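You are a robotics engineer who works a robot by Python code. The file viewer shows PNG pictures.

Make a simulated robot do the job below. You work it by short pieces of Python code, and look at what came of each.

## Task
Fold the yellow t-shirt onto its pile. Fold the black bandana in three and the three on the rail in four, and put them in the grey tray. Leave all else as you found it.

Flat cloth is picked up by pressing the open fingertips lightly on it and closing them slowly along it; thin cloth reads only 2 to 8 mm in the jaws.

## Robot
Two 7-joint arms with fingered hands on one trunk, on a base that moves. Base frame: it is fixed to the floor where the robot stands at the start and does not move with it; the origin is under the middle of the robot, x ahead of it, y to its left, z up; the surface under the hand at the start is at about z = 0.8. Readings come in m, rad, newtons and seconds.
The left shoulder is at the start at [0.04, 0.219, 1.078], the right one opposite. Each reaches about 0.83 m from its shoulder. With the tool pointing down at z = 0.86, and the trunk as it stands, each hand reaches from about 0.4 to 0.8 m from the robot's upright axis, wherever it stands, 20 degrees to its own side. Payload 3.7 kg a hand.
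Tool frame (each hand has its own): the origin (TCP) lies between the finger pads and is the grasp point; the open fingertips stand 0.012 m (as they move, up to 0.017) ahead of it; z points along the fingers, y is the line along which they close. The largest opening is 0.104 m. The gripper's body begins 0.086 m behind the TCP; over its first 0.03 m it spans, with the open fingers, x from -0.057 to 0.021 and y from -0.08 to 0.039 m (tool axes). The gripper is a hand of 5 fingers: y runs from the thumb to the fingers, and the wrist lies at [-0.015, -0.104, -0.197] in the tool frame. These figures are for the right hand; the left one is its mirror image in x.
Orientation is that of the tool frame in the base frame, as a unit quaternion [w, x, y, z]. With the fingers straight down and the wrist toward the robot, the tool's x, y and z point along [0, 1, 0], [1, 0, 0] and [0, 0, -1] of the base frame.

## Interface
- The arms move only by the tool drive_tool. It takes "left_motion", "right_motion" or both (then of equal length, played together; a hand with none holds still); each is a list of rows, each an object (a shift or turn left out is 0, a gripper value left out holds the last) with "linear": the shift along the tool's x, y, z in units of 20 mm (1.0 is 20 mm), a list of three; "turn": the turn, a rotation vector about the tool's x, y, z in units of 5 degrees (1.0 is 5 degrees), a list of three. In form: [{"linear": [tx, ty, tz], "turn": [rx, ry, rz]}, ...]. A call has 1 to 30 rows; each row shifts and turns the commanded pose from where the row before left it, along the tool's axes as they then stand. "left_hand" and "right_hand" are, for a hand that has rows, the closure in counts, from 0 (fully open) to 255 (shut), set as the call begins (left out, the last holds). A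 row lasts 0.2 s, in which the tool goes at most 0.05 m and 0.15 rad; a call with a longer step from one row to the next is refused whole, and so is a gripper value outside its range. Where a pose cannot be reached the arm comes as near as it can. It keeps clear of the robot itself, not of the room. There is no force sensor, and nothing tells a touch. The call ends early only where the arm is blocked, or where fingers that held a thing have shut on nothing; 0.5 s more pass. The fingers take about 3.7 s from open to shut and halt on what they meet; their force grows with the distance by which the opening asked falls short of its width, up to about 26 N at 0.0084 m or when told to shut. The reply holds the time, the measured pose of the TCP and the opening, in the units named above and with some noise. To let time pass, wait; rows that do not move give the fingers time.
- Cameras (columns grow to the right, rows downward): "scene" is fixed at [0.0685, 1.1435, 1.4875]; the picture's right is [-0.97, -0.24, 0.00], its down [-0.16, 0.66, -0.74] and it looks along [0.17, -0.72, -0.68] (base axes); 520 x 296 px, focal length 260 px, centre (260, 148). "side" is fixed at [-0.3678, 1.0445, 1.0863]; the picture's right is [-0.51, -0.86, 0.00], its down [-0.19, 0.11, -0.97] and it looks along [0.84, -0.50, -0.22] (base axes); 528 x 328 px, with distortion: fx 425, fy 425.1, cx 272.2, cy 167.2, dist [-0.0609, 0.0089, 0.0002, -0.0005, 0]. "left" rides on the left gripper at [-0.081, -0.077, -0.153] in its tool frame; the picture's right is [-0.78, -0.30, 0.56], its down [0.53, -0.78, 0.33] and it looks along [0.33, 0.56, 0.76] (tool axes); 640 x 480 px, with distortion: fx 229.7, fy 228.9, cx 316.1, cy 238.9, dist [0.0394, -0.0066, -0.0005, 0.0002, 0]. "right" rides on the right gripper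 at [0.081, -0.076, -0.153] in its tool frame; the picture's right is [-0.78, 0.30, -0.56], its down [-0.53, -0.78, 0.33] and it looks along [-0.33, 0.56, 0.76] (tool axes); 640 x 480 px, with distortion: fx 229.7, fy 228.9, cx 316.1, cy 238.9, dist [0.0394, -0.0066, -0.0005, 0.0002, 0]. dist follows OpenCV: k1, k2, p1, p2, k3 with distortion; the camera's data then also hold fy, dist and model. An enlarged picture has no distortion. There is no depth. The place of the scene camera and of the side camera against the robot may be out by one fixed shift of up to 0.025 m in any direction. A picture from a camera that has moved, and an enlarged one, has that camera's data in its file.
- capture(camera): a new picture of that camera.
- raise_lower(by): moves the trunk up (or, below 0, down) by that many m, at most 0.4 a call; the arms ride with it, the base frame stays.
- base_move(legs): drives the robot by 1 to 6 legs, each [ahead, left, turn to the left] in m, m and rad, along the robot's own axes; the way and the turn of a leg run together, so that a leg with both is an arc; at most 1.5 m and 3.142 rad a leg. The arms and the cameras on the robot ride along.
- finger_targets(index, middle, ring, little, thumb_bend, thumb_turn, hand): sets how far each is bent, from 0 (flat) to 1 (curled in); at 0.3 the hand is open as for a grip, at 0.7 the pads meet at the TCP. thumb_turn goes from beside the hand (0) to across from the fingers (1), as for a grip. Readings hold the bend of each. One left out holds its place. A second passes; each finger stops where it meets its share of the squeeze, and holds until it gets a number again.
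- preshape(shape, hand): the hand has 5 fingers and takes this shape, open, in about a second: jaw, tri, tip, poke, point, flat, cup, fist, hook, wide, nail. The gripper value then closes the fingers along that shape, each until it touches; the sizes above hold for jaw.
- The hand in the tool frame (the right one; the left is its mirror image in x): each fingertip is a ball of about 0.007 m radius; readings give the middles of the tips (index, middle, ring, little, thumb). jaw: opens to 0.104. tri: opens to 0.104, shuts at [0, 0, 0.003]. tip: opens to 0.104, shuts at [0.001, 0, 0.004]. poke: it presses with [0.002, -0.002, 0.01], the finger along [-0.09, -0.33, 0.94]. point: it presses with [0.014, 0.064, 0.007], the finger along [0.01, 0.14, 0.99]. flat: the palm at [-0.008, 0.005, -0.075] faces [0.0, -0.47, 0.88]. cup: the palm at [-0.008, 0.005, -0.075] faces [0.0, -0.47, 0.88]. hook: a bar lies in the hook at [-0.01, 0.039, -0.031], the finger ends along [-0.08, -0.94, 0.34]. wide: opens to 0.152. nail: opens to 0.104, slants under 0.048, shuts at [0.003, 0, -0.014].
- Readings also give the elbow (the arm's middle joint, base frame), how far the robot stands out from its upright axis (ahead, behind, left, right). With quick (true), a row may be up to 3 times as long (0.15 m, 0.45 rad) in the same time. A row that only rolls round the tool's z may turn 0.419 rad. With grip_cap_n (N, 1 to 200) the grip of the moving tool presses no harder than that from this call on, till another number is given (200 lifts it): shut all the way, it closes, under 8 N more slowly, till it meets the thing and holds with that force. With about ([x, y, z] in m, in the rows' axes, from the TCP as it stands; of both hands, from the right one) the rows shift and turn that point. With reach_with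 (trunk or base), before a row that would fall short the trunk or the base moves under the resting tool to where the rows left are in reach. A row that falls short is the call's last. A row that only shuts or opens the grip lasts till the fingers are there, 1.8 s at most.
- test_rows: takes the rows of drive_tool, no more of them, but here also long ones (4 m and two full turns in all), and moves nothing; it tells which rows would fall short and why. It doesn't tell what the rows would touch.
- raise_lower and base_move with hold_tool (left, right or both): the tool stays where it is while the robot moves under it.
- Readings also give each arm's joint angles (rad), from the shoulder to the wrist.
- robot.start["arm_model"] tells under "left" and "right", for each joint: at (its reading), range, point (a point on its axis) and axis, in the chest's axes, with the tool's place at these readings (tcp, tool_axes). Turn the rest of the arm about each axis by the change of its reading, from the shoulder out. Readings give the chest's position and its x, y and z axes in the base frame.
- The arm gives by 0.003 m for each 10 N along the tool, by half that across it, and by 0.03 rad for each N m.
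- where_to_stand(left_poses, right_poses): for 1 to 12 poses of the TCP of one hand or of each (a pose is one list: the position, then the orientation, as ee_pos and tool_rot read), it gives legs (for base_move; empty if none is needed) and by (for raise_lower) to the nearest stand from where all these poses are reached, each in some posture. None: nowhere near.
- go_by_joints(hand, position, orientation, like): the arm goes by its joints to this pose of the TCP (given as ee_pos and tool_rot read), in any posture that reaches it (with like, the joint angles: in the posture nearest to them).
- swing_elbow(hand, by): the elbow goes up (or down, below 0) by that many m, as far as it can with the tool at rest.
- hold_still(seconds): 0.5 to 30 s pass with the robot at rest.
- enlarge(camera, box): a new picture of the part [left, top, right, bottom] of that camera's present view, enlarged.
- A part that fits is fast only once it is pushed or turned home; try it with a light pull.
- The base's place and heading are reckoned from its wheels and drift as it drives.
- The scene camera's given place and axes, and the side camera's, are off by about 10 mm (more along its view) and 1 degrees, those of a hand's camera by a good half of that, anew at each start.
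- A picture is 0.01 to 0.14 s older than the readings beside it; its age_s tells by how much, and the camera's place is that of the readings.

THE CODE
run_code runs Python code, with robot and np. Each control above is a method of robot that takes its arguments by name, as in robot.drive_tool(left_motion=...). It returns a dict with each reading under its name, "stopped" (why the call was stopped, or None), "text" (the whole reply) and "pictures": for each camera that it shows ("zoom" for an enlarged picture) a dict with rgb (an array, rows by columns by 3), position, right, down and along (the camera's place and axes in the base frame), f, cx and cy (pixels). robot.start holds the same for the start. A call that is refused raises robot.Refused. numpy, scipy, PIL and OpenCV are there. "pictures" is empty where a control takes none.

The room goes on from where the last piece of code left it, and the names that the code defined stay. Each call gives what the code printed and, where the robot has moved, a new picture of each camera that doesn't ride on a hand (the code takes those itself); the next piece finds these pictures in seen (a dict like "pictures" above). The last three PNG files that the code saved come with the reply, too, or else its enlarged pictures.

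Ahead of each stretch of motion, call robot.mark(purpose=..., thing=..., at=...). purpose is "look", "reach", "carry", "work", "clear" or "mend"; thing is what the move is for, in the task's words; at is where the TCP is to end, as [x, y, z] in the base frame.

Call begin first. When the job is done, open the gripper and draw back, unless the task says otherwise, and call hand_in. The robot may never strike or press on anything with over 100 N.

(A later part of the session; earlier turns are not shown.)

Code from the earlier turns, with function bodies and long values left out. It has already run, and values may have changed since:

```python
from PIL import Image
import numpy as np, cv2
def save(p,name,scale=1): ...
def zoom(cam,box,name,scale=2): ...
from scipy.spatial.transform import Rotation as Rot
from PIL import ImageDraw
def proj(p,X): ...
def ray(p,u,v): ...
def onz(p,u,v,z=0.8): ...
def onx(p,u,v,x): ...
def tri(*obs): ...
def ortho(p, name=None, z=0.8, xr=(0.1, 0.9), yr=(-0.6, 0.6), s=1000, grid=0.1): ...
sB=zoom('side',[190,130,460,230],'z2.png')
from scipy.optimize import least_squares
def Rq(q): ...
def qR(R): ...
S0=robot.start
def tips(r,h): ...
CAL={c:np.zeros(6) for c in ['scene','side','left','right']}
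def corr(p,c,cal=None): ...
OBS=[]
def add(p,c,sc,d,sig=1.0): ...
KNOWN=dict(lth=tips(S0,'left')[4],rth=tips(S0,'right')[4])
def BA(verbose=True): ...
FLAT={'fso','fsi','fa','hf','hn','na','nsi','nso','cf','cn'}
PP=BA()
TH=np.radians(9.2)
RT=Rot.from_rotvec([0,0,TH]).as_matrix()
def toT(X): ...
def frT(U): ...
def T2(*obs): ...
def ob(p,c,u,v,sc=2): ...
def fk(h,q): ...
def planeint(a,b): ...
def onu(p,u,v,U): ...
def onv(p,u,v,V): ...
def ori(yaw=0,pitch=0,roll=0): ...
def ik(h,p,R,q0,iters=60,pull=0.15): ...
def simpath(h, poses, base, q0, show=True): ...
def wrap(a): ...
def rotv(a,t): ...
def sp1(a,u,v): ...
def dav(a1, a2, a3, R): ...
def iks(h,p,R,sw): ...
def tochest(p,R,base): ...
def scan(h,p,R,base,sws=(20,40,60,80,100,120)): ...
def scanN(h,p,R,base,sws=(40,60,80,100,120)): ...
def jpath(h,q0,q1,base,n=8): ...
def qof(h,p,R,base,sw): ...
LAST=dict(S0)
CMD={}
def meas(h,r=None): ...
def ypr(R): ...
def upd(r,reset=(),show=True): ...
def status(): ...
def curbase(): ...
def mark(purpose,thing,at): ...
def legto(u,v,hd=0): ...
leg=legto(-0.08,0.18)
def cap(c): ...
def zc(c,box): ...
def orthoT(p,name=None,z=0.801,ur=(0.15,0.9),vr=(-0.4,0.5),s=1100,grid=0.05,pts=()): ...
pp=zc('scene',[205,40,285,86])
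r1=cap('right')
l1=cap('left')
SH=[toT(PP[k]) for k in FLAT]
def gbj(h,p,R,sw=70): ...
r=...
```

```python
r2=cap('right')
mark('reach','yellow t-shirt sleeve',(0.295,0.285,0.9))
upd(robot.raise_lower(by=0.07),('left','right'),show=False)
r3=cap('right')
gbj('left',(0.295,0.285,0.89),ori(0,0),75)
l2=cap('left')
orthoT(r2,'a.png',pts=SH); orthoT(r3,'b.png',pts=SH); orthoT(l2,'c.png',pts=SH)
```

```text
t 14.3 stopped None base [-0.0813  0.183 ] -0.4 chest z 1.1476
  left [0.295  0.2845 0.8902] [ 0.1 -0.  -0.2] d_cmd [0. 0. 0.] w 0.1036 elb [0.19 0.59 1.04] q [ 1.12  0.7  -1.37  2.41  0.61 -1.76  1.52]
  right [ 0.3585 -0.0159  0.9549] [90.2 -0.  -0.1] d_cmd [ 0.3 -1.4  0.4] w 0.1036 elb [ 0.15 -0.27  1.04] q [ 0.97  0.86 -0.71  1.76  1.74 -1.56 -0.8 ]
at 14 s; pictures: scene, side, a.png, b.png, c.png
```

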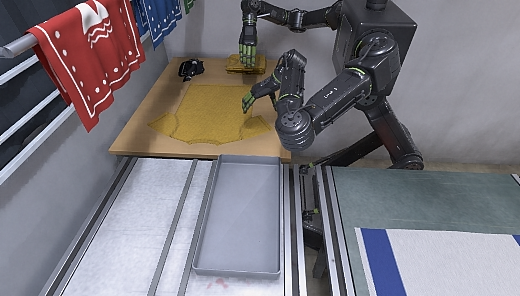

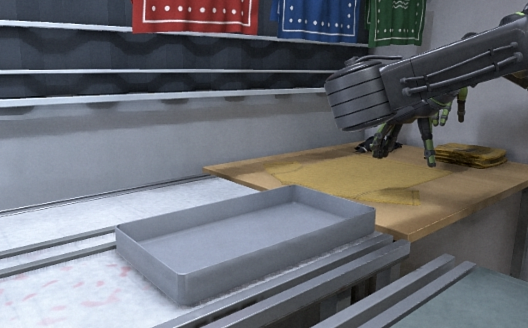

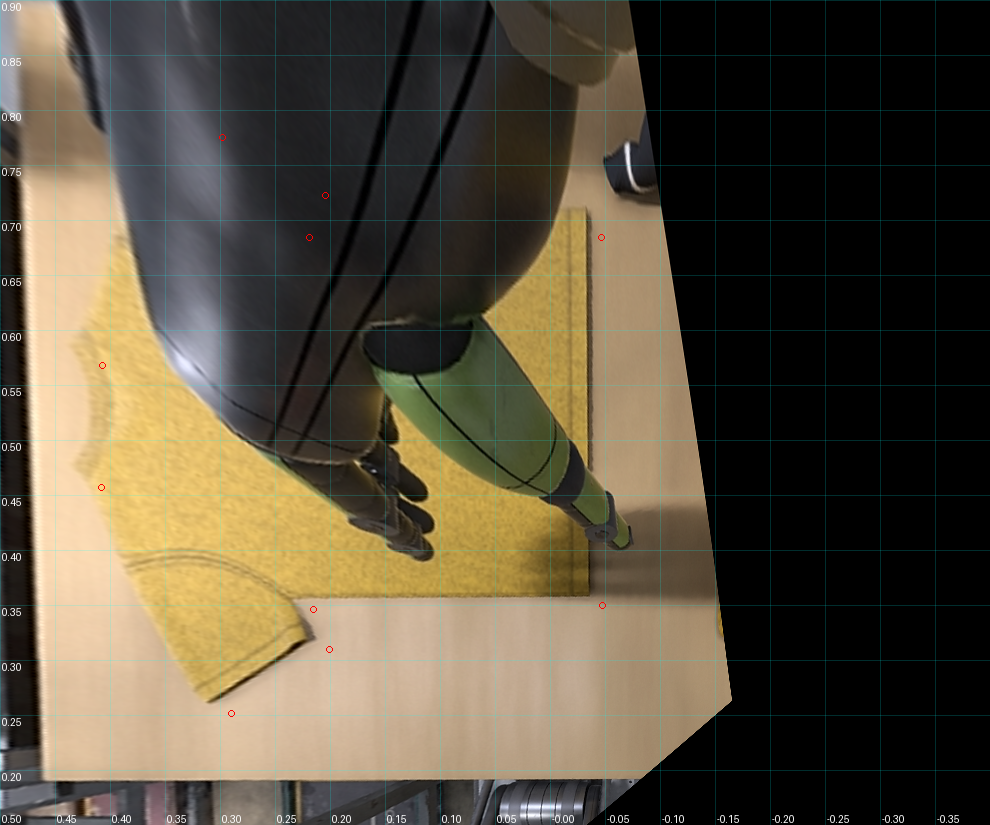

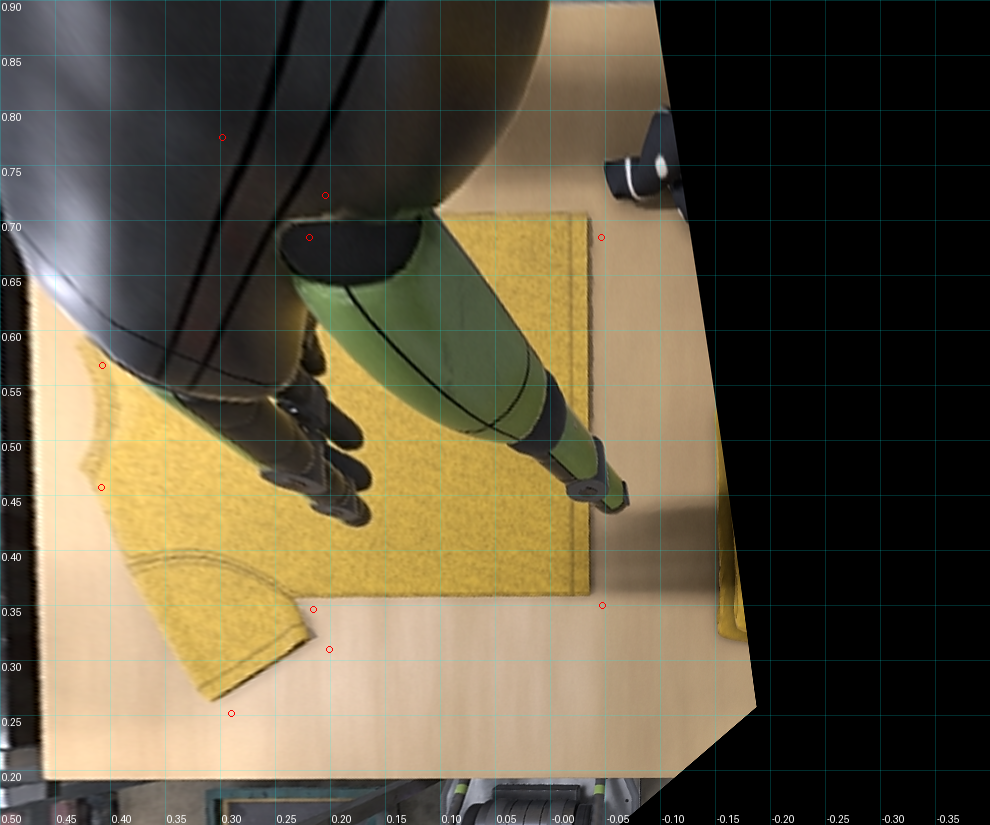

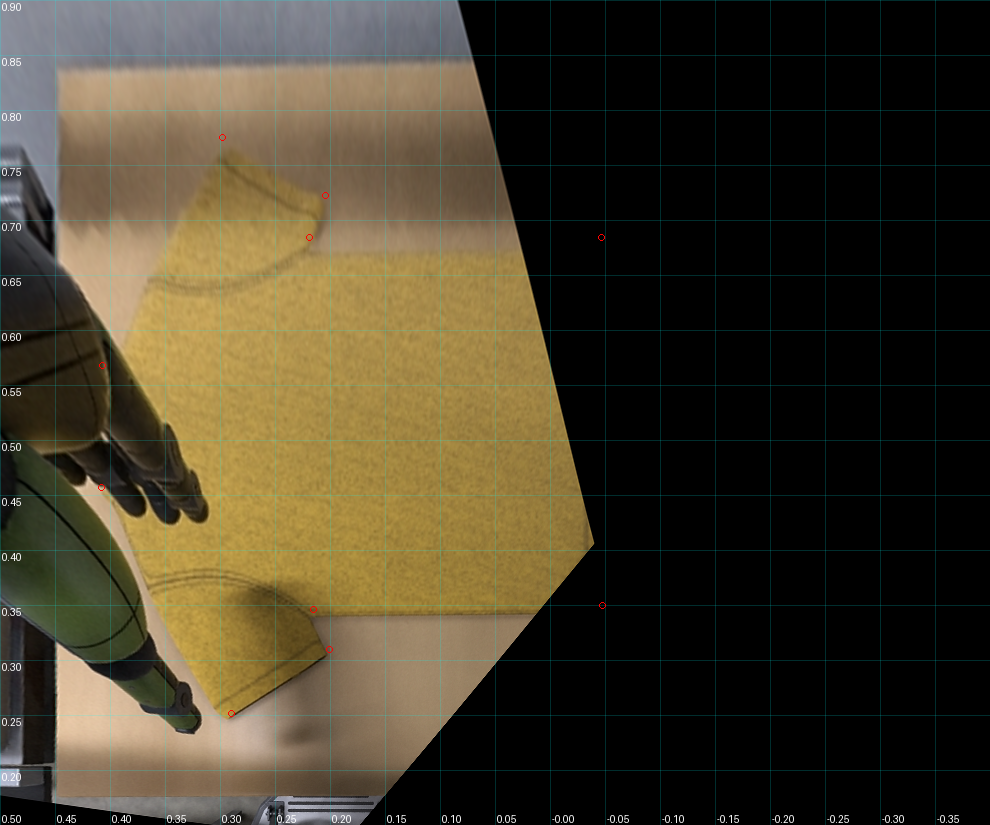

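```python
def uncorr(q,c):
    v=CAL[c]; M2=np.stack([q['right'],q['down'],q['along']],1); M=M2@Rot.from_rotvec(v[3:]).as_matrix().T
    p=dict(q); p['position']=q['position']-M@v[:3]; p['right'],p['down'],p['along']=M[:,0],M[:,1],M[:,2]; return p
def drawtips(p,h,name,sc=2,raw=None):
    I=Image.fromarray(p['rgb']).resize((p['rgb'].shape[1]*sc,p['rgb'].shape[0]*sc),Image.LANCZOS); d=ImageDraw.Draw(I)
    for pic,col in ((p,(255,0,0)),(raw,(0,255,255))):
        if pic is None: continue
        for t in tips(LAST,h):
            u,v=proj(pic,t)*sc; rr=0.007*pic['f']/((t-pic['position'])@pic['along'])*sc
            d.ellipse([u-rr,v-rr,u+rr,v+rr],outline=col)
    I.save(name)
zl=zc('left',[220,200,420,390]); drawtips(zl,'left','a.png',raw=uncorr(zl,'left'))
zr=zc('right',[220,200,420,390]); drawtips(zr,'right','b.png',raw=uncorr(zr,'right'))
zs2=zc('scene',[215,35,305,135]); drawtips(zs2,'right','c.png')
```

```text
at 14 s; pictures: a.png, b.png, c.png
```

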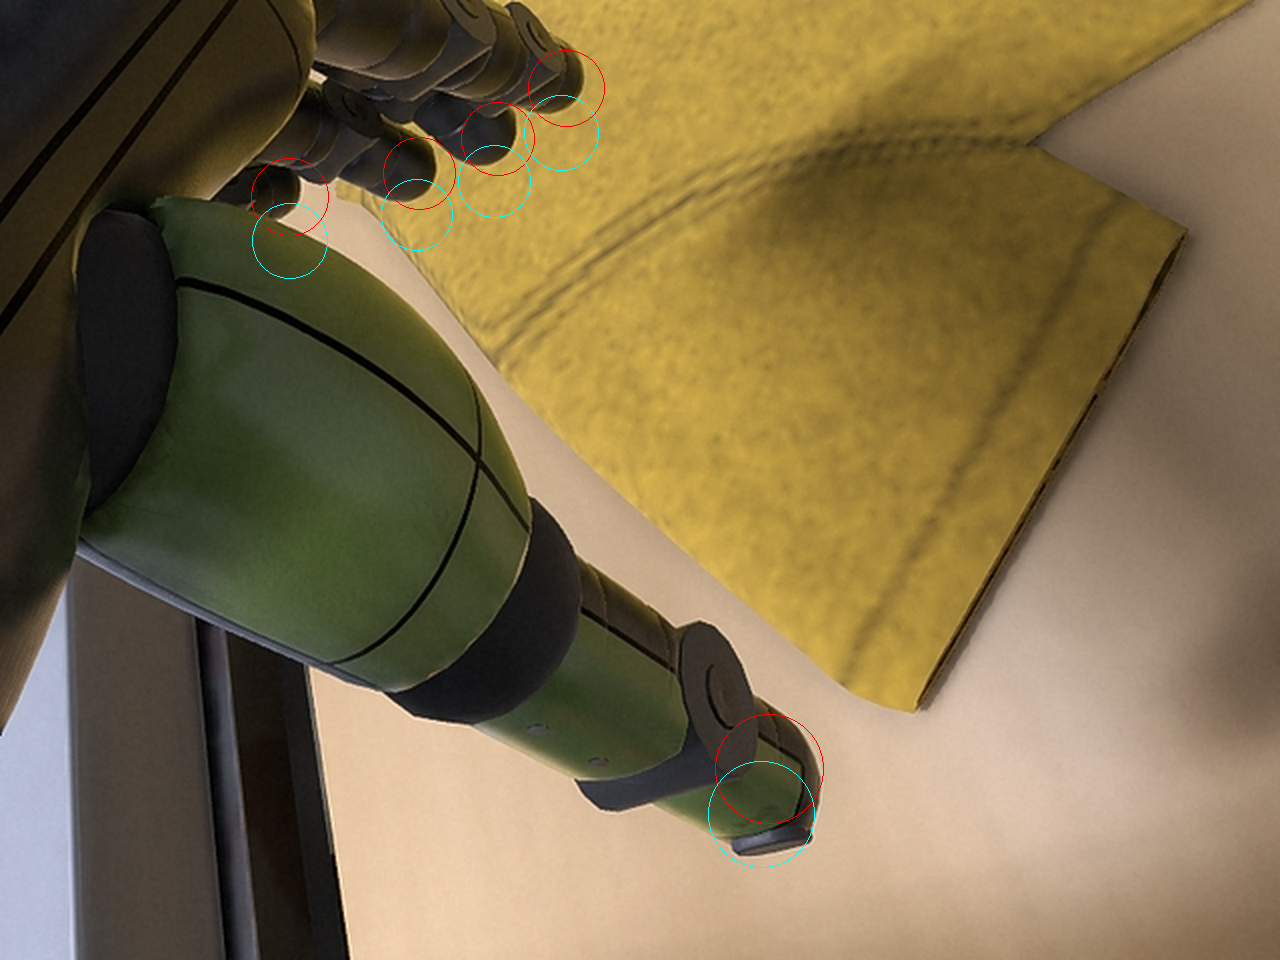

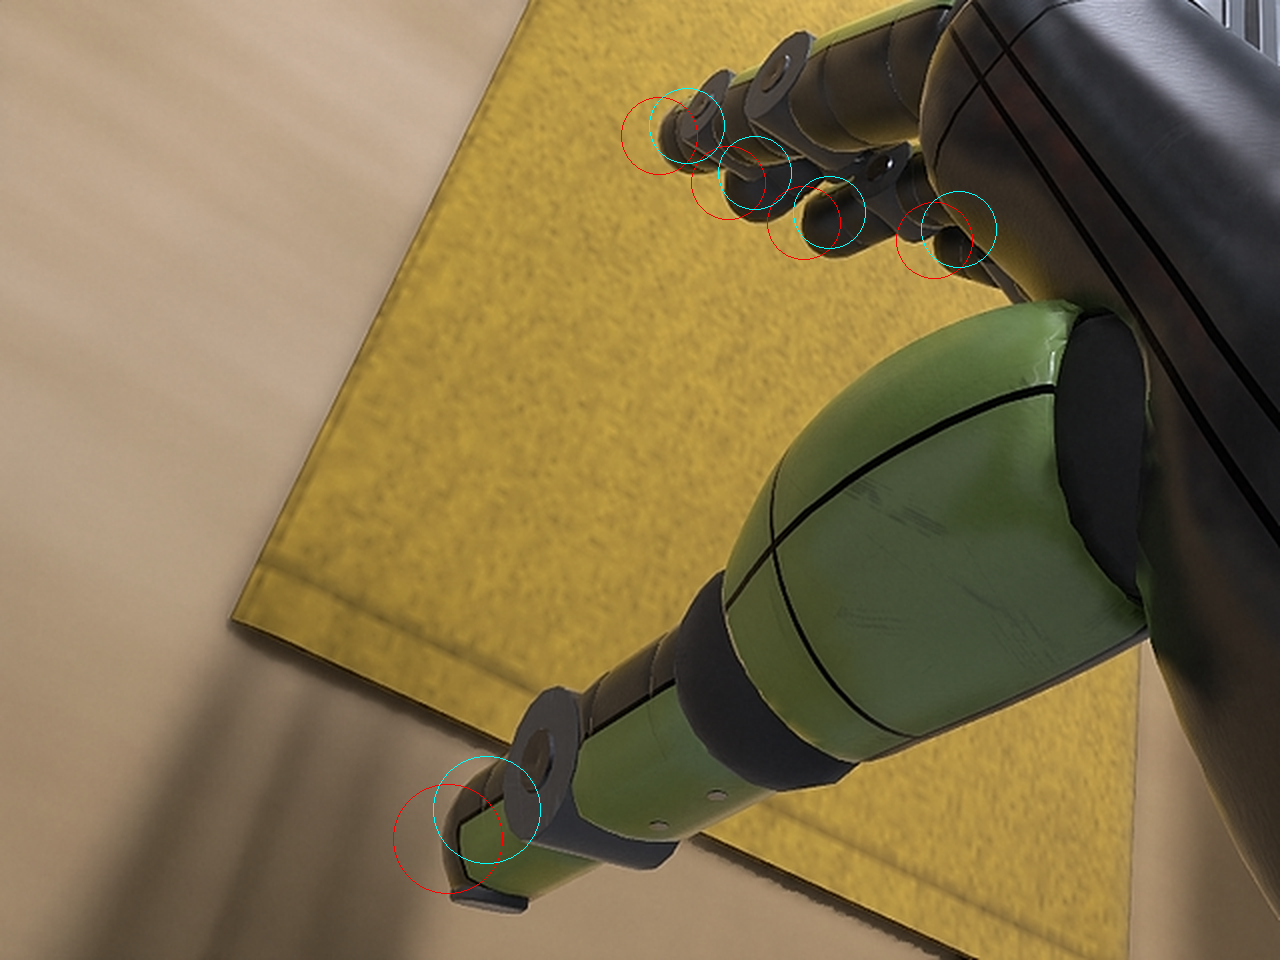

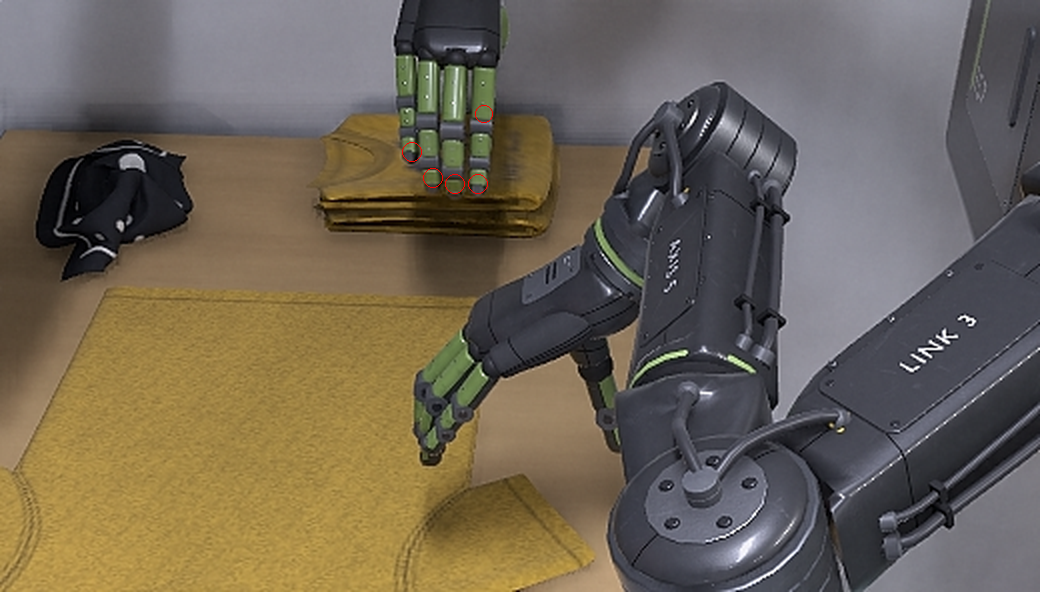

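```python
RAW={n:uncorr(p,c) for n,p,c in [('r1',r1,'right'),('r2',r2,'right'),('r3',r3,'right'),('l1',l1,'left'),('l2',l2,'left'),('zl',zl,'left'),('zr',zr,'right')]}
OB2=[]  # pic, cam, name, u, v, sigma, group, moved
for p,c,k,u,v,s in OBS: OB2.append((p,c,k,u,v,1.0,c+'0',False))
for k,(u,v) in dict(tfl=(51,277),tnl=(850,543)).items(): OB2.append((sB,'side',k,u/2,v/2,1.0,'side0',False))
def addo(n,pc,c,d,g):
    for k,(x,y) in d.items():
        u,v=proj(pc,frT([0.9-y/1100,0.5-x/1100,0.801])); OB2.append((RAW[n],c,k,u,v,0.8,g,True))
addo('r1',r1,'right',dict(fso=(228,130),fsi=(330,190),fa=(314,239),cf=(105,362),cn=(106,484)),'r1')
addo('r2',r2,'right',dict(hn=(589,596),hf=(588,208),na=(292,598),nsi=(313,639),nso=(209,702),tnl=(42,779)),'r2')
addo('r3',r3,'right',dict(hn=(590,595),hf=(588,212),na=(294,598),nsi=(315,637),nso=(211,700),cn=(81,467),tnl=(44,778)),'r2')
addo('l2',l2,'left',dict(nso=(229,719),nsi=(329,655),na=(310,617),fso=(226,148),fsi=(325,196),fa=(312,252),tfl=(58,71),tnl=(57,796)),'l2')
addo('l1',l1,'left',dict(fso=(226,130),cf=(105,363),cn=(103,490),fa=(311,240),tfl=(50,42),tnl=(52,787)),'l1')
TIPOBS=[(RAW['zl'],'left',t,np.array(uv)/2) for t,uv in zip(tips(LAST,'left'),[(553,80),(485,133),(405,170),(272,190),(768,790)])]+[(RAW['zr'],'right',t,np.array(uv)/2) for t,uv in zip(tips(LAST,'right'),[(690,142),(757,190),(833,226),(962,255),(495,848)])]
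FLAT2=FLAT|{'tfl','tnl'}
def BA2():
    names=sorted({o[2] for o in OB2}); cams=['scene','side','left','right']; groups=sorted({o[6] for o in OB2 if o[1] in('left','right')})
    x0=np.concatenate([np.concatenate([CAL[c] for c in cams]),[0.8],np.zeros(3),np.zeros(6*len(groups))]+[PP.get(n,frT([0.85 if n=='tfl' else 0.175,0.458,0.8])) for n in names])
    o0=28+6*len(groups)
    def f(x):
        cal={c:x[6*i:6*i+6] for i,c in enumerate(cams)}; zt=x[24]; b=x[25:28]; G={g:x[28+6*i:34+6*i] for i,g in enumerate(groups)}
        P={n:x[o0+3*i:o0+3+3*i] for i,n in enumerate(names)}; r=[]
        Rb=rotv([0,0,1],b[2])
        for p,c,k,u,v,s,g,mv in OB2:
            X=P[k]
            if mv: X=Rb@X+[b[0],b[1],0]
            if g in G: X=X+G[g][:3]+np.cross(G[g][3:],X-p['position'])
            r+=list((proj(corr(p,c,cal),X)-[u,v])/s)
        for p,c,t,uv in TIPOBS: r+=list((proj(corr(p,c,cal),t)-uv)/3)
        for c in cams:
            r+=list(cal[c][:3]/(0.015 if c in('scene','side') else 0.005)); r+=list(cal[c][3:]/(0.014 if c in('scene','side') else 0.008))
        r+=list(b/[0.005,0.005,0.008])
        for g in groups: r+=list(G[g]/[.002,.002,.002,.004,.004,.004])
        for n in names:
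            if n in KNOWN: r+=list((P[n]-KNOWN[n])/0.003)
            elif n in FLAT2: r.append((P[n][2]-zt-(0 if n[0]=='t' else 0.003))/0.001)
        return np.array(r)
    s=least_squares(f,x0,loss='soft_l1'); x=s.x
    for i,c in enumerate(cams): CAL[c]=x[6*i:6*i+6]
    print('cost',s.cost,'zt',x[24],'base',x[25:28].round(4)); print({c:v.round(4) for c,v in CAL.items()})
    print({g:x[28+6*i:34+6*i].round(4) for i,g in enumerate(groups)})
    P={n:x[o0+3*i:o0+3+3*i] for i,n in enumerate(names)}; b=x[25:28]
    Pm={n:toT(rotv([0,0,1],b[2])@P[n]+[b[0],b[1],0]) for n in names}
    for n in names: print(n,toT(P[n]),Pm[n])
    return Pm
PM=BA2()
```

```text
cost 40.7614008318684 zt 0.7991520696850467 base [-0.003   0.0039 -0.0053]
{'scene': array([-0.0034,  0.0043,  0.0174, -0.0172,  0.0103,  0.0064]), 'side': array([ 0.0026,  0.0038,  0.013 , -0.0029,  0.0083, -0.0036]), 'left': array([-0.0004,  0.0073,  0.009 , -0.0054,  0.0038, -0.0057]), 'right': array([-0.0002, -0.0031,  0.0032,  0.0002, -0.0012,  0.0037])}
{'l1': array([ 0.0009,  0.0002, -0.0027,  0.0018, -0.0021, -0.0013]), 'l2': array([-0.0042, -0.0014, -0.0019, -0.0073,  0.0052, -0.0004]), 'left0': array([ 0.0006, -0.0006, -0.0006,  0.0005,  0.0005,  0.0001]), 'r1': array([ 0.0003,  0.0005,  0.0006,  0.0014, -0.0014, -0.0005]), 'r2': array([ 0.0003,  0.0011,  0.0028,  0.0021, -0.0104,  0.0005]), 'right0': array([-0.0001,  0.0006,  0.001 ,  0.0012, -0.0003,  0.0005])}
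bt [ 0.7255 -0.055   0.7997] [ 0.7229 -0.0546  0.7997]
cf [0.5668 0.4065 0.8022] [0.5666 0.4078 0.8022]
cn [0.4575 0.4055 0.8017] [0.4574 0.4074 0.8017]
fa [0.6805 0.2202 0.8014] [0.6793 0.2209 0.8014]
fsi [0.7196 0.207  0.8042] [0.7184 0.2075 0.8042]
fso [0.7726 0.2981 0.8021] [0.7718 0.2983 0.8021]
hf [ 0.6812 -0.0403  0.8026] [ 0.6787 -0.0396  0.8026]
hn [ 0.3505 -0.0418  0.8017] [ 0.348  -0.0394  0.8017]
lth [0.3716 0.382  1.0317] [0.3713 0.3843 1.0317]
na [0.3466 0.2183 0.8024] [0.3455 0.2207 0.8024]
nsi [0.312  0.2017 0.8024] [0.3107 0.2043 0.8024]
nso [0.2548 0.2909 0.8025] [0.254  0.2938 0.8025]
rth [ 0.5278 -0.0447  0.9807] [ 0.5252 -0.0432  0.9807]
tfl [0.855  0.4556 0.7993] [0.8551 0.4554 0.7993]
tnl [0.1842 0.4494 0.798 ] [0.1843 0.4527 0.798 ]
at 14 s; pictures: none, as the robot has not moved
```

```python
from scipy.spatial.transform import Slerp
from scipy.interpolate import PchipInterpolator, CubicSpline
def rows_from(h,poses):
    p,R=CMD[h]; rows=[]
    for P,Q in poses:
        P=np.asarray(P,float)
        rows.append({'linear':[float(x) for x in R.T@(P-p)/0.02],'turn':[float(x) for x in np.degrees(Rot.from_matrix(R.T@Q).as_rotvec())/5]}); p,R=P,Q
    return rows
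def ease(n,a=0.25):
    t=(np.arange(n)+0.5)/n; w=np.clip(np.minimum(t,1-t)/a,0.0,1)*0.75+0.25; return np.cumsum(w)/w.sum()
def path(h,wps,n,a=0.25):
    """smooth path from the commanded pose through waypoints [(p,R)], n rows"""
    p0,Ra=CMD[h]; ps=[p0]+[np.asarray(w[0],float) for w in wps]; Rs=[Ra]
    for w in wps: Rs.append(Rs[-1] if w[1] is None else w[1])
    d=[max(np.linalg.norm(ps[i+1]-ps[i]),0.25*np.linalg.norm(Rot.from_matrix(Rs[i].T@Rs[i+1]).as_rotvec()),1e-5) for i in range(len(wps))]
    s=np.r_[0,np.cumsum(d)]; s/=s[-1]
    f=PchipInterpolator(s,np.array(ps)); sl=Slerp(s,Rot.from_matrix(np.array(Rs)))
    return [(f(t),sl(min(t,1)).as_matrix()) for t in ease(n,a)]
def cnt(w): return int(round(255*(1-w/0.104)))
def drive(left=None,right=None,lh=None,rh=None,test=True,show=True,**kw):
    a={}; P={'left':left,'right':right}
    n=max(len(x) for x in (left,right) if x is not None)
    for h in P:
        if P[h] is not None:
            P[h]=list(P[h])+[P[h][-1]]*(n-len(P[h])); a[h+'_motion']=rows_from(h,P[h])
    if test:
        t=robot.test_rows(**a)['text']
        if not t.startswith('every row is in reach'): print('TEST:',t); raise RuntimeError('not in reach')
    if lh is not None: a['left_hand']=lh
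    if rh is not None: a['right_hand']=rh
    r=robot.drive_tool(**a,**kw)
    for h in P:
        if P[h] is not None: CMD[h]=(np.asarray(P[h][-1][0],float),P[h][-1][1])
    upd(r,show=show)
    if r['stopped']: print('STOPPED',r['text'][:400]); raise RuntimeError(r['stopped'])
    return r
def hold(h,n): return [CMD[h]]*n
def ft(h): 
    p,R=meas(h); return (p+np.array(LAST[h+'_fingertips'])@R.T).round(4)
r3c=corr(RAW['r3'],'right'); r2c=corr(RAW['r2'],'right'); l2c=corr(RAW['l2'],'left')
for o in OB2:
    if o[6] in('r2','l2') and o[2] in('hn','nso','nsi'): print(o[6],o[2],toT(onz(corr(o[0],o[1]),o[3],o[4],0.802)))
mark('reach','yellow t-shirt near side',(0.357,-0.004,0.82))
r=robot.preshape(shape='tip',hand='right'); upd(r,show=False); print(LAST['right_fingertips'],LAST['right_bend'])
r=drive(left=path('left',[((0.291,0.289,0.828),ori(0,0))],12),right=path('right',[((0.359,-0.004,0.828),ori(90,0))],12),lh=cnt(0.04),rh=cnt(0.04))
print(r['text']); print(r['pictures'].keys())
l3=cap('left'); r4=cap('right')
zl=zc('left',[220,200,420,390]); drawtips(zl,'left','a.png',sc=1)
zr=zc('right',[220,200,420,390]); drawtips(zr,'right','b.png',sc=1)
```

```text
r2 hn [ 0.3518 -0.0372  0.802 ]
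r2 nsi [0.313  0.2086 0.802 ]
r2 nso [0.2567 0.3011 0.802 ]
r2 hn [ 0.3527 -0.0381  0.802 ]
r2 nsi [0.3146 0.208  0.802 ]
r2 nso [0.2581 0.301  0.802 ]
l2 nso [0.2477 0.2907 0.802 ]
l2 nsi [0.3044 0.2021 0.802 ]
[[0.0002, 0.0587, 0.0017], [-0.0088, -0.0032, -0.0456], [-0.0255, -0.0075, -0.0534], [-0.0374, -0.0099, -0.056], [0.0004, -0.0592, 0.0021]] [0.31, 0.92, 0.94, 0.92, 0.3, 0.97]
t 19.2 stopped None base [-0.0813  0.183 ] -0.4 chest z 1.1476
  left [0.2906 0.2897 0.8277] [-0.  -0.1  0.3] d_cmd [-0.4  0.7 -0.3] w 0.0405 elb [0.17 0.6  1.01] q [ 0.98  0.73 -1.48  2.35  0.4  -1.64  1.52]
  right [ 0.3593 -0.0049  0.8282] [90.   0.1 -0.1] d_cmd [ 0.3 -0.9  0.2] w 0.04 elb [ 0.12 -0.26  0.99] q [ 0.74  0.82 -0.78  1.69  1.58 -1.35 -0.98]
t: 19.2
left_ee_pos: [0.2405, 0.3324, 0.8277]
left_tool_rot: [-0.003, 0.648, 0.761, 0.001]
left_gripper_width: 0.0405
left_shape: jaw
left_bend: [0.54, 0.54, 0.54, 0.55, 0.54, 1.0]
left_fingertips: [[-0.0058, 0.0271, 0.0035], [0.0104, 0.0264, 0.004], [0.0269, 0.0278, -0.0009], [0.043, 0.0303, -0.0116], [0.0002, -0.0278, 0.0028]]
left_joint angles: [0.981, 0.733, -1.475, 2.351, 0.401, -1.644, 1.52]
left_elbow: [0.0709, 0.616, 1.0111]
right_ee_pos: [0.3555, 0.0526, 0.8282]
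right_tool_rot: [0.001, -0.08, 0.997, 0.001]
right_gripper_width: 0.04
right_shape: tip
right_bend: [0.54, 0.93, 0.95, 0.96, 0.54, 1.0]
right_fingertips: [[0.0001, 0.0272, 0.0041], [-0.0089, -0.0038, -0.0471], [-0.0247, -0.0071, -0.0548], [-0.0371, -0.0082, -0.0616], [0.0002, -0.0275, 0.0027]]
right_joint angles: [0.74, 0.819, -0.782, 1.689, 1.583, -1.353, -0.979]
right_elbow: [0.1641, -0.2381, 0.9901]
left joints allow a turn about the tool's z of: [4.538, -1.222]
right joints allow a turn about the tool's z of: [2.269, -2.443]
trunk travel left (down, up): [-0.385, 0.087]
robot x, y, heading: [-0.1095, 0.1676, 0.154]
stands out: [0.5, 0.35, 0.48, 0.52]
chest position: [-0.1055, 0.1649, 1.1476]
chest axes: [[0.9871, 0.1601, -0.0017], [-0.1601, 0.9871, 0.0004], [0.0017, -0.0001, 1.0]]
dict_keys([])
at 19 s; pictures: scene, side, a.png, b.png
```

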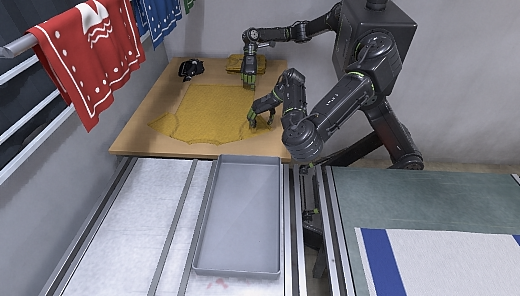

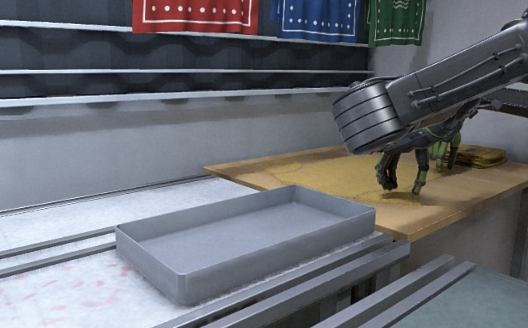

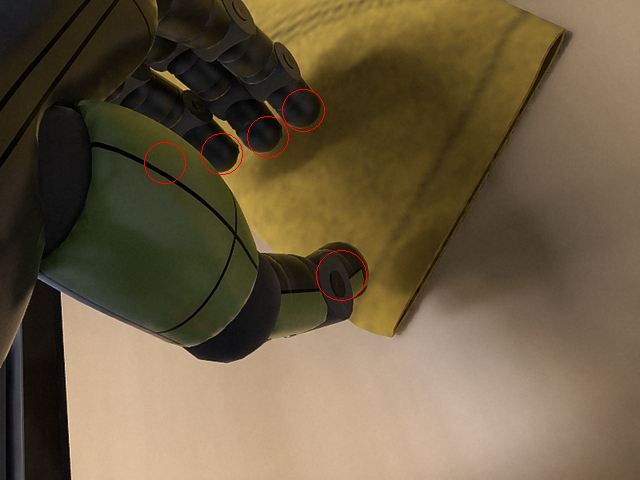

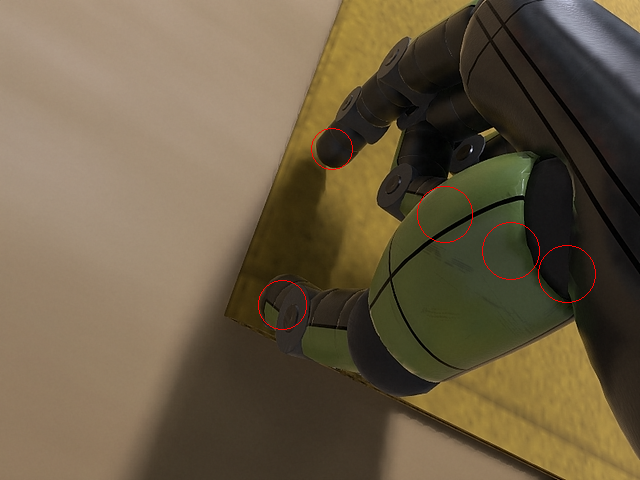

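```python
print('nso',toT(onz(zl,397,335,0.802)),'nsi',toT(onz(zl,565,30,0.802)),ft('left')[[0,1,4]])
print('hn',toT(onz(zr,225,316,0.802)),toT(onz(zr,320,60,0.802)),ft('right')[[0,4]])
print(robot.test_rows(left_motion=[{'linear':[0,0,0]}])['text'])
r=drive(left=path('left',[((0.290,0.289,0.809),None)],4),right=path('right',[((0.361,-0.002,0.809),None)],4))
print(LAST['left_fingertips'],LAST['right_fingertips'])
print(robot.test_rows(left_motion=[{'linear':[0,0,0]}],right_motion=[{'linear':[0,0,0]}])['text'])
zl=zc('left',[220,200,420,390]); save(zl,'a.png')
zr=zc('right',[220,200,420,390]); save(zr,'b.png')
```

```text
nso [0.2467 0.2906 0.802 ] nsi [0.3039 0.2038 0.802 ] [[0.3176 0.2839 0.8241]
 [0.3169 0.3001 0.8237]
 [0.2627 0.2899 0.825 ]]
hn [ 0.3537 -0.0367  0.802 ] [0.3525 0.07   0.802 ] [[ 0.3593  0.0223  0.8241]
 [ 0.3591 -0.0324  0.8254]]
every row is in reach
left fingertips at the last pose, as now bent (base frame): [[0.268, 0.331, 0.824], [0.266, 0.348, 0.824], [0.264, 0.364, 0.828], [0.264, 0.38, 0.84], [0.213, 0.328, 0.825]]
t 21.2 stopped None base [-0.0813  0.183 ] -0.4 chest z 1.1476
  left [0.29   0.2903 0.8092] [-0.  -0.1  0.2] d_cmd [0.  1.3 0.2] w 0.0382 elb [0.16 0.6  1.01] q [ 0.96  0.74 -1.52  2.31  0.35 -1.6   1.53]
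  right [ 3.617e-01 -5.000e-04  8.180e-01] [90.   0.1 -0.5] d_cmd [0.7 1.5 9. ] w 0.0358 elb [ 0.13 -0.26  0.99] q [ 0.73  0.8  -0.79  1.66  1.56 -1.33 -1.  ]
[[-0.0058, 0.0271, 0.0035], [0.0104, 0.0264, 0.004], [0.0269, 0.0278, -0.0009], [0.043, 0.0303, -0.0116], [0.0004, -0.0282, 0.0044]] [[-0.0001, 0.0217, 0.0036], [-0.0087, -0.0037, -0.0518], [-0.0251, -0.0068, -0.0604], [-0.0366, -0.0068, -0.0659], [0.0, -0.025, 0.0017]]
every row is in reach
left fingertips at the last pose, as now bent (base frame): [[0.267, 0.331, 0.805], [0.265, 0.348, 0.805], [0.263, 0.364, 0.809], [0.263, 0.38, 0.821], [0.212, 0.328, 0.805]]
right fingertips at the last pose, as now bent (base frame): [[0.353, 0.077, 0.805], [0.366, 0.053, 0.861], [0.383, 0.053, 0.869], [0.393, 0.054, 0.875], [0.361, 0.031, 0.806]]
at 21 s; pictures: scene, side, a.png, b.png
```

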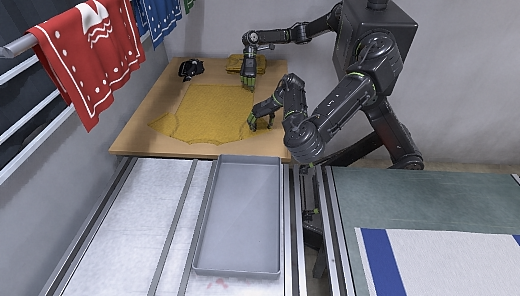

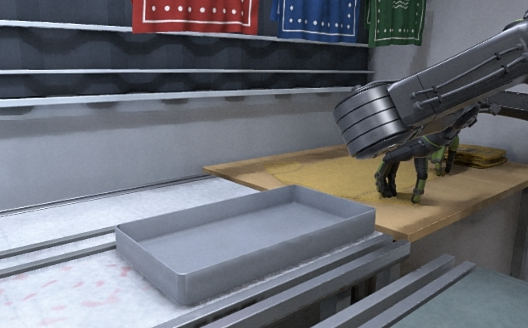

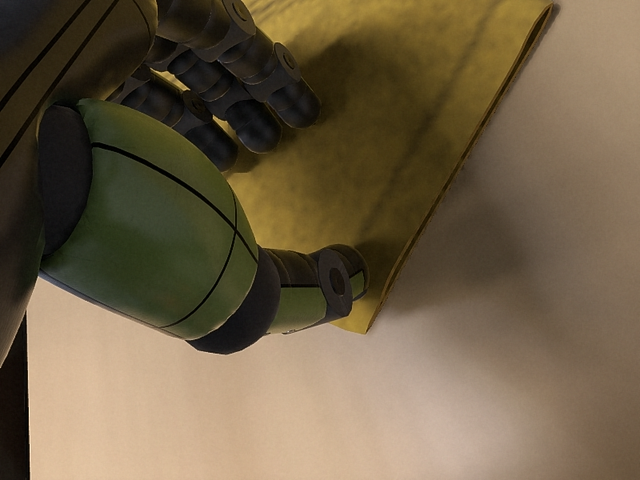

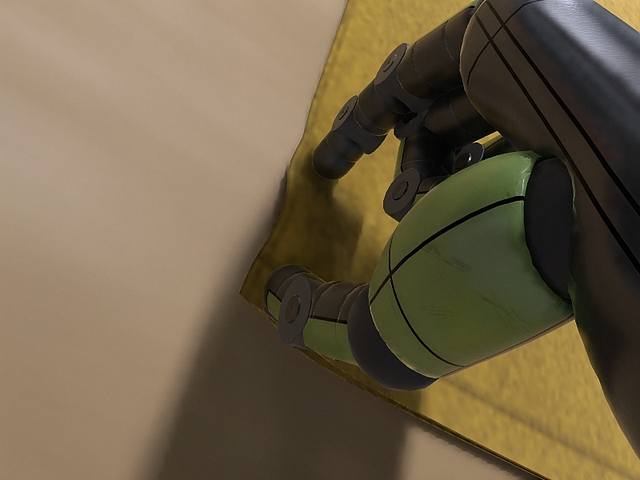

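```python
def lin(h,p1,n,R=None):
    p0,Ra=CMD[h]; p1=np.asarray(p1,float); R=Ra if R is None else R
    sl=Slerp([0,1],Rot.from_matrix(np.array([Ra,R])))
    return [(p0+(p1-p0)*k/n,sl(k/n).as_matrix()) for k in range(1,n+1)]
mark('work','yellow t-shirt near side',(0.361,0.014,0.817))
RL,RR=ori(0,0),ori(90,0)
Lp=[((0.290+0.018*k/7,0.289,0.807),RL) for k in range(0,8)]
Rp=[((0.361,-0.002+0.016*k/7,0.8165),RR) for k in range(0,8)]
r=drive(left=Lp+[Lp[-1]],right=Rp+[Rp[-1]],lh=255,rh=255)
print(LAST['left_fingertips'],LAST['right_fingertips'])
zl=zc('left',[220,200,420,390]); save(zl,'a.png')
zr=zc('right',[220,200,420,390]); save(zr,'b.png')
save(zc('side',[350,140,470,215]),'c.png',2)
```

```text
t 23.6 stopped None base [-0.0814  0.1829] -0.4 chest z 1.1475
  left [0.309  0.2888 0.8089] [-0.  -0.1  0.3] d_cmd [ 1.  -0.2  1.9] w 0.0 elb [0.17 0.59 1.01] q [ 0.98  0.72 -1.49  2.26  0.38 -1.56  1.5 ]
  right [0.3609 0.0144 0.818 ] [90.1  0.1 -0. ] d_cmd [-0.1  0.4  1.5] w 0.0053 elb [ 0.13 -0.25  0.98] q [ 0.74  0.77 -0.8   1.68  1.54 -1.34 -0.96]
[[-0.0053, 0.0034, 0.004], [0.0101, 0.0031, 0.004], [0.0279, -0.0006, 0.0006], [0.0427, 0.0017, -0.0124], [0.0007, -0.0101, 0.0039]] [[0.0023, 0.006, 0.0032], [-0.0082, -0.0034, -0.0584], [-0.0252, -0.0048, -0.0647], [-0.0372, -0.0062, -0.0701], [0.001, -0.0085, 0.0029]]
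at 24 s; pictures: scene, side, a.png, b.png, c.png
```

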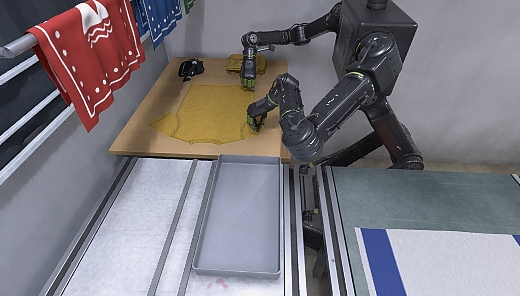

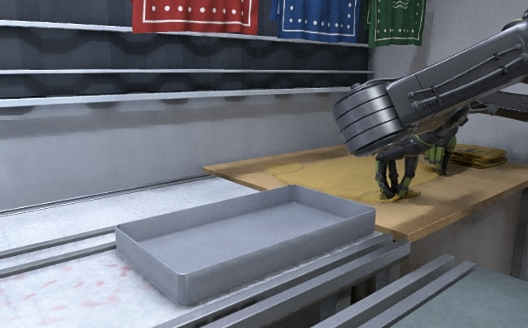

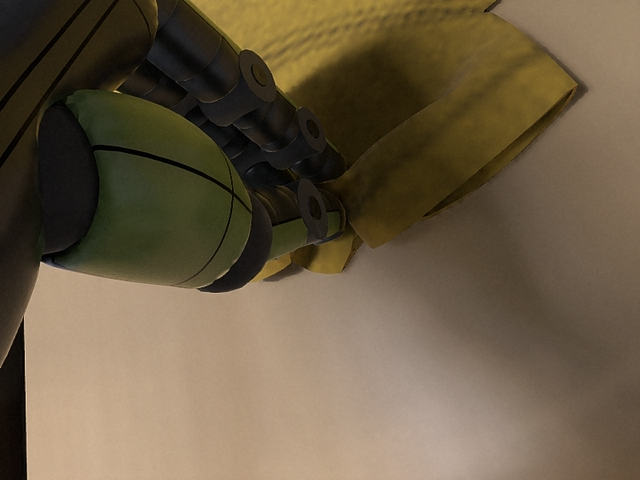

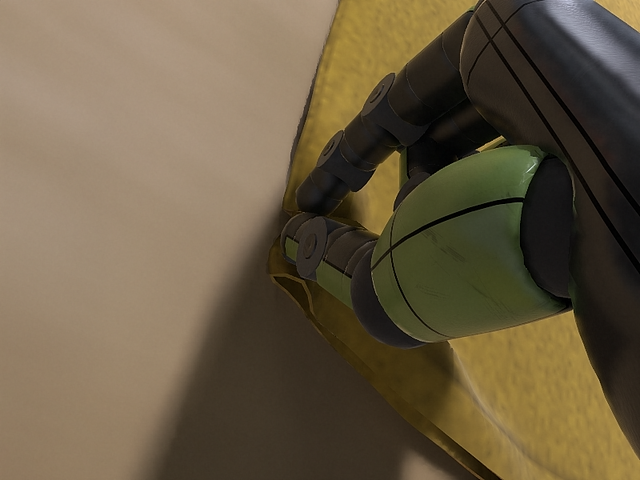

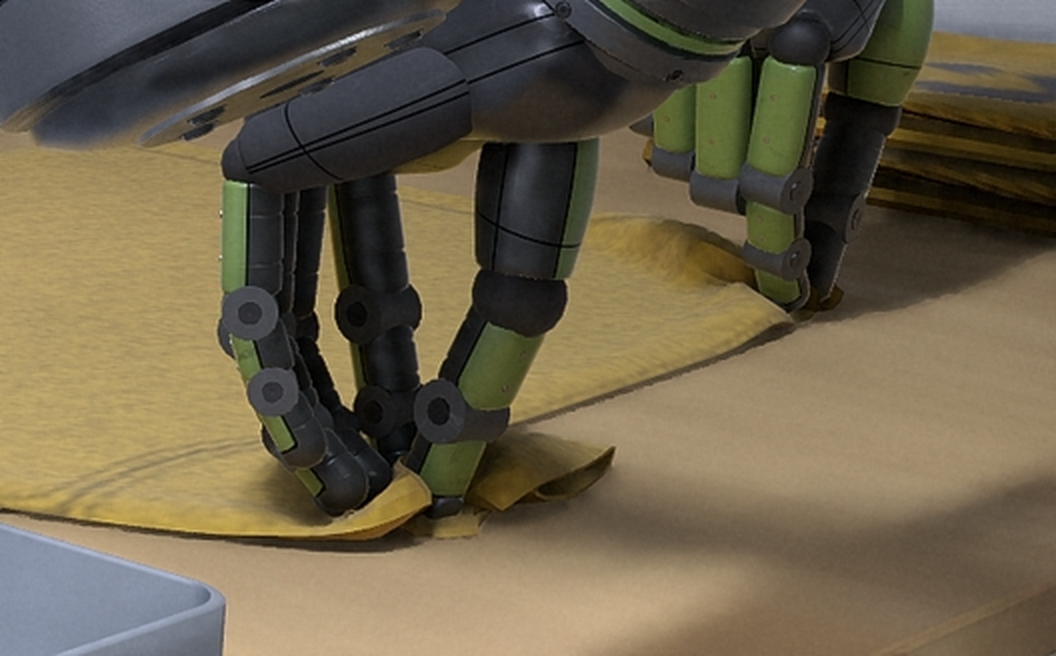

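```python
def arc(p0,p1,th0,th1,n,R0,R1,k=0.9,flat=0.12,a=0.25):
    p0=np.asarray(p0,float);p1=np.asarray(p1,float); c=(p0+p1)/2; e=(p1-p0)/2; d=np.linalg.norm(e[:2])
    sl=Slerp([0,1],Rot.from_matrix(np.array([R0,R1]))); out=[]
    for s in ease(n,a):
        th=np.radians(th0+(th1-th0)*s); f=1-flat*np.sin(2*th)**2
        p=c-e*np.cos(th)*np.array([f,f,1])+[0,0,k*d*np.sin(th)*f]
        out.append((p,sl(min(1,th/np.pi)).as_matrix()))
    return out
mark('work','yellow t-shirt near side',(0.533,0.289,0.825))
AL=((0.309,0.289,0.809),(0.533,0.289,0.822)); AR=((0.361,0.014,0.818),(0.483,0.014,0.828))
r=drive(left=arc(*AL,0,80,9,ori(0,0),ori(0,-25)),right=arc(*AR,0,80,9,ori(90,0),ori(90,0,-30)))
zl=zc('left',[160,140,520,410]); save(zl,'a.png')
zr=zc('right',[160,140,520,410]); save(zr,'b.png')
save(zc('side',[280,100,470,215]),'c.png',2)
```

```text
t 26.7 stopped None base [-0.0813  0.183 ] -0.4 chest z 1.1466
  left [0.4018 0.2894 0.9112] [ -0.2 -11.   -0. ] d_cmd [ 0.   0.4 -1. ] w 0.0 elb [0.22 0.57 1.07] q [ 1.26  0.62 -1.26  1.91  0.95 -1.6   1.17]
  right [0.4115 0.0135 0.876 ] [ 89.6   0.3 -13.2] d_cmd [-0.  -0.5  0.6] w 0.0039 elb [ 0.14 -0.25  1.  ] q [ 0.83  0.78 -0.75  1.73  1.47 -1.29 -0.97]
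at 27 s; pictures: scene, side, a.png, b.png, c.png
```

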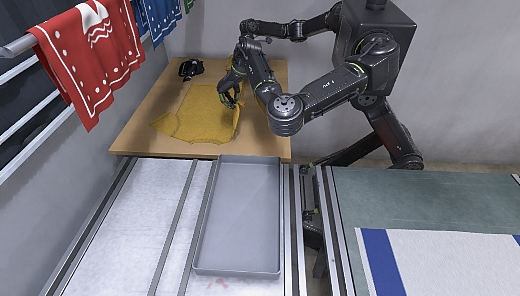

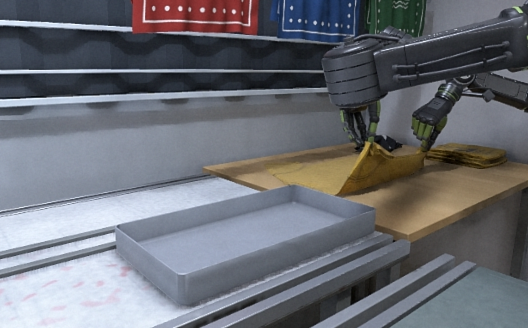

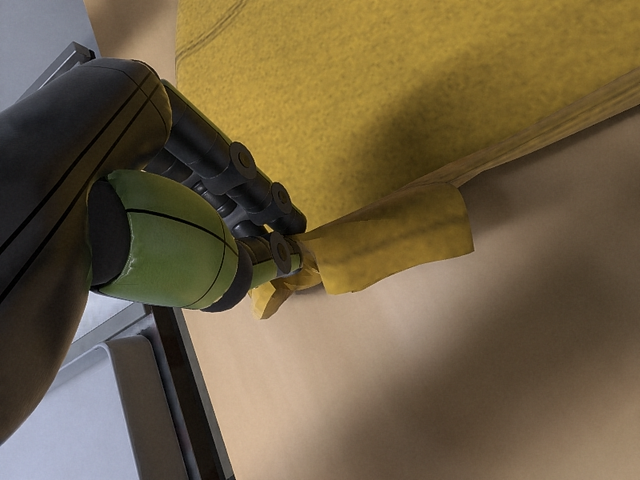

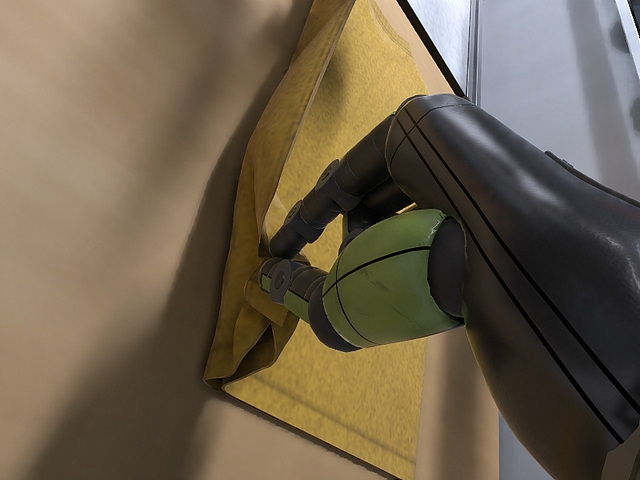

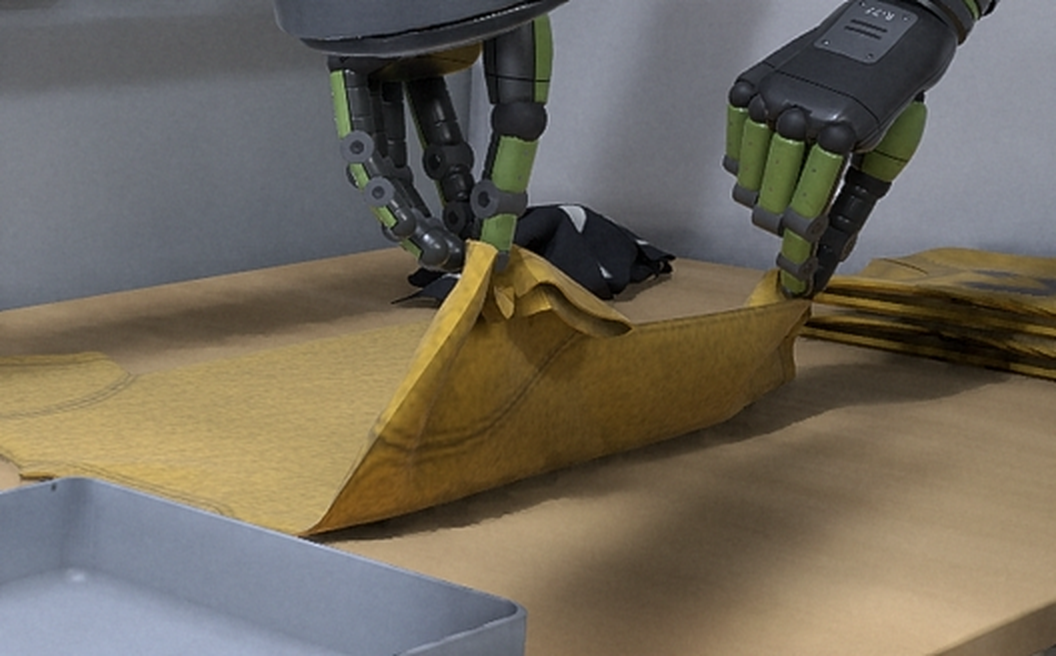

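```python
r=drive(left=arc(*AL,80,180,11,ori(0,0),ori(0,-25)),right=arc(*AR,80,180,11,ori(90,0),ori(90,0,-30)))
def two(a,b,name):
    A=a if isinstance(a,Image.Image) else Image.fromarray(a['rgb']); B=b if isinstance(b,Image.Image) else Image.fromarray(b['rgb'])
    I=Image.new('RGB',(A.width+B.width,max(A.height,B.height))); I.paste(A,(0,0)); I.paste(B,(A.width,0)); I.save(name)
zl=zc('left',[160,140,520,410]); zr=zc('right',[160,140,520,410]); two(zl,zr,'a.png')
save(zc('side',[260,110,450,215]),'b.png',2)
orthoT(zc('scene',[140,70,280,150]),'c.png',ur=(0.25,0.8),vr=(-0.15,0.5),s=1500)
```

```text
t 29.4 stopped None base [-0.0813  0.183 ] -0.4 chest z 1.148
  left [0.533  0.2892 0.8209] [ -0.  -25.1   0. ] d_cmd [-0.   0.2 -1.1] w 0.0 elb [0.26 0.45 1.06] q [ 1.27  0.21 -1.27  0.82  1.08 -1.36  0.58]
  right [0.4825 0.0135 0.829 ] [ 89.7   0.2 -30. ] d_cmd [-0.5 -0.5  1. ] w 0.0039 elb [ 0.14 -0.23  0.97] q [ 0.74  0.7  -0.76  1.58  1.31 -1.   -1.25]
at 30 s; pictures: scene, side, a.png, b.png, c.png
```

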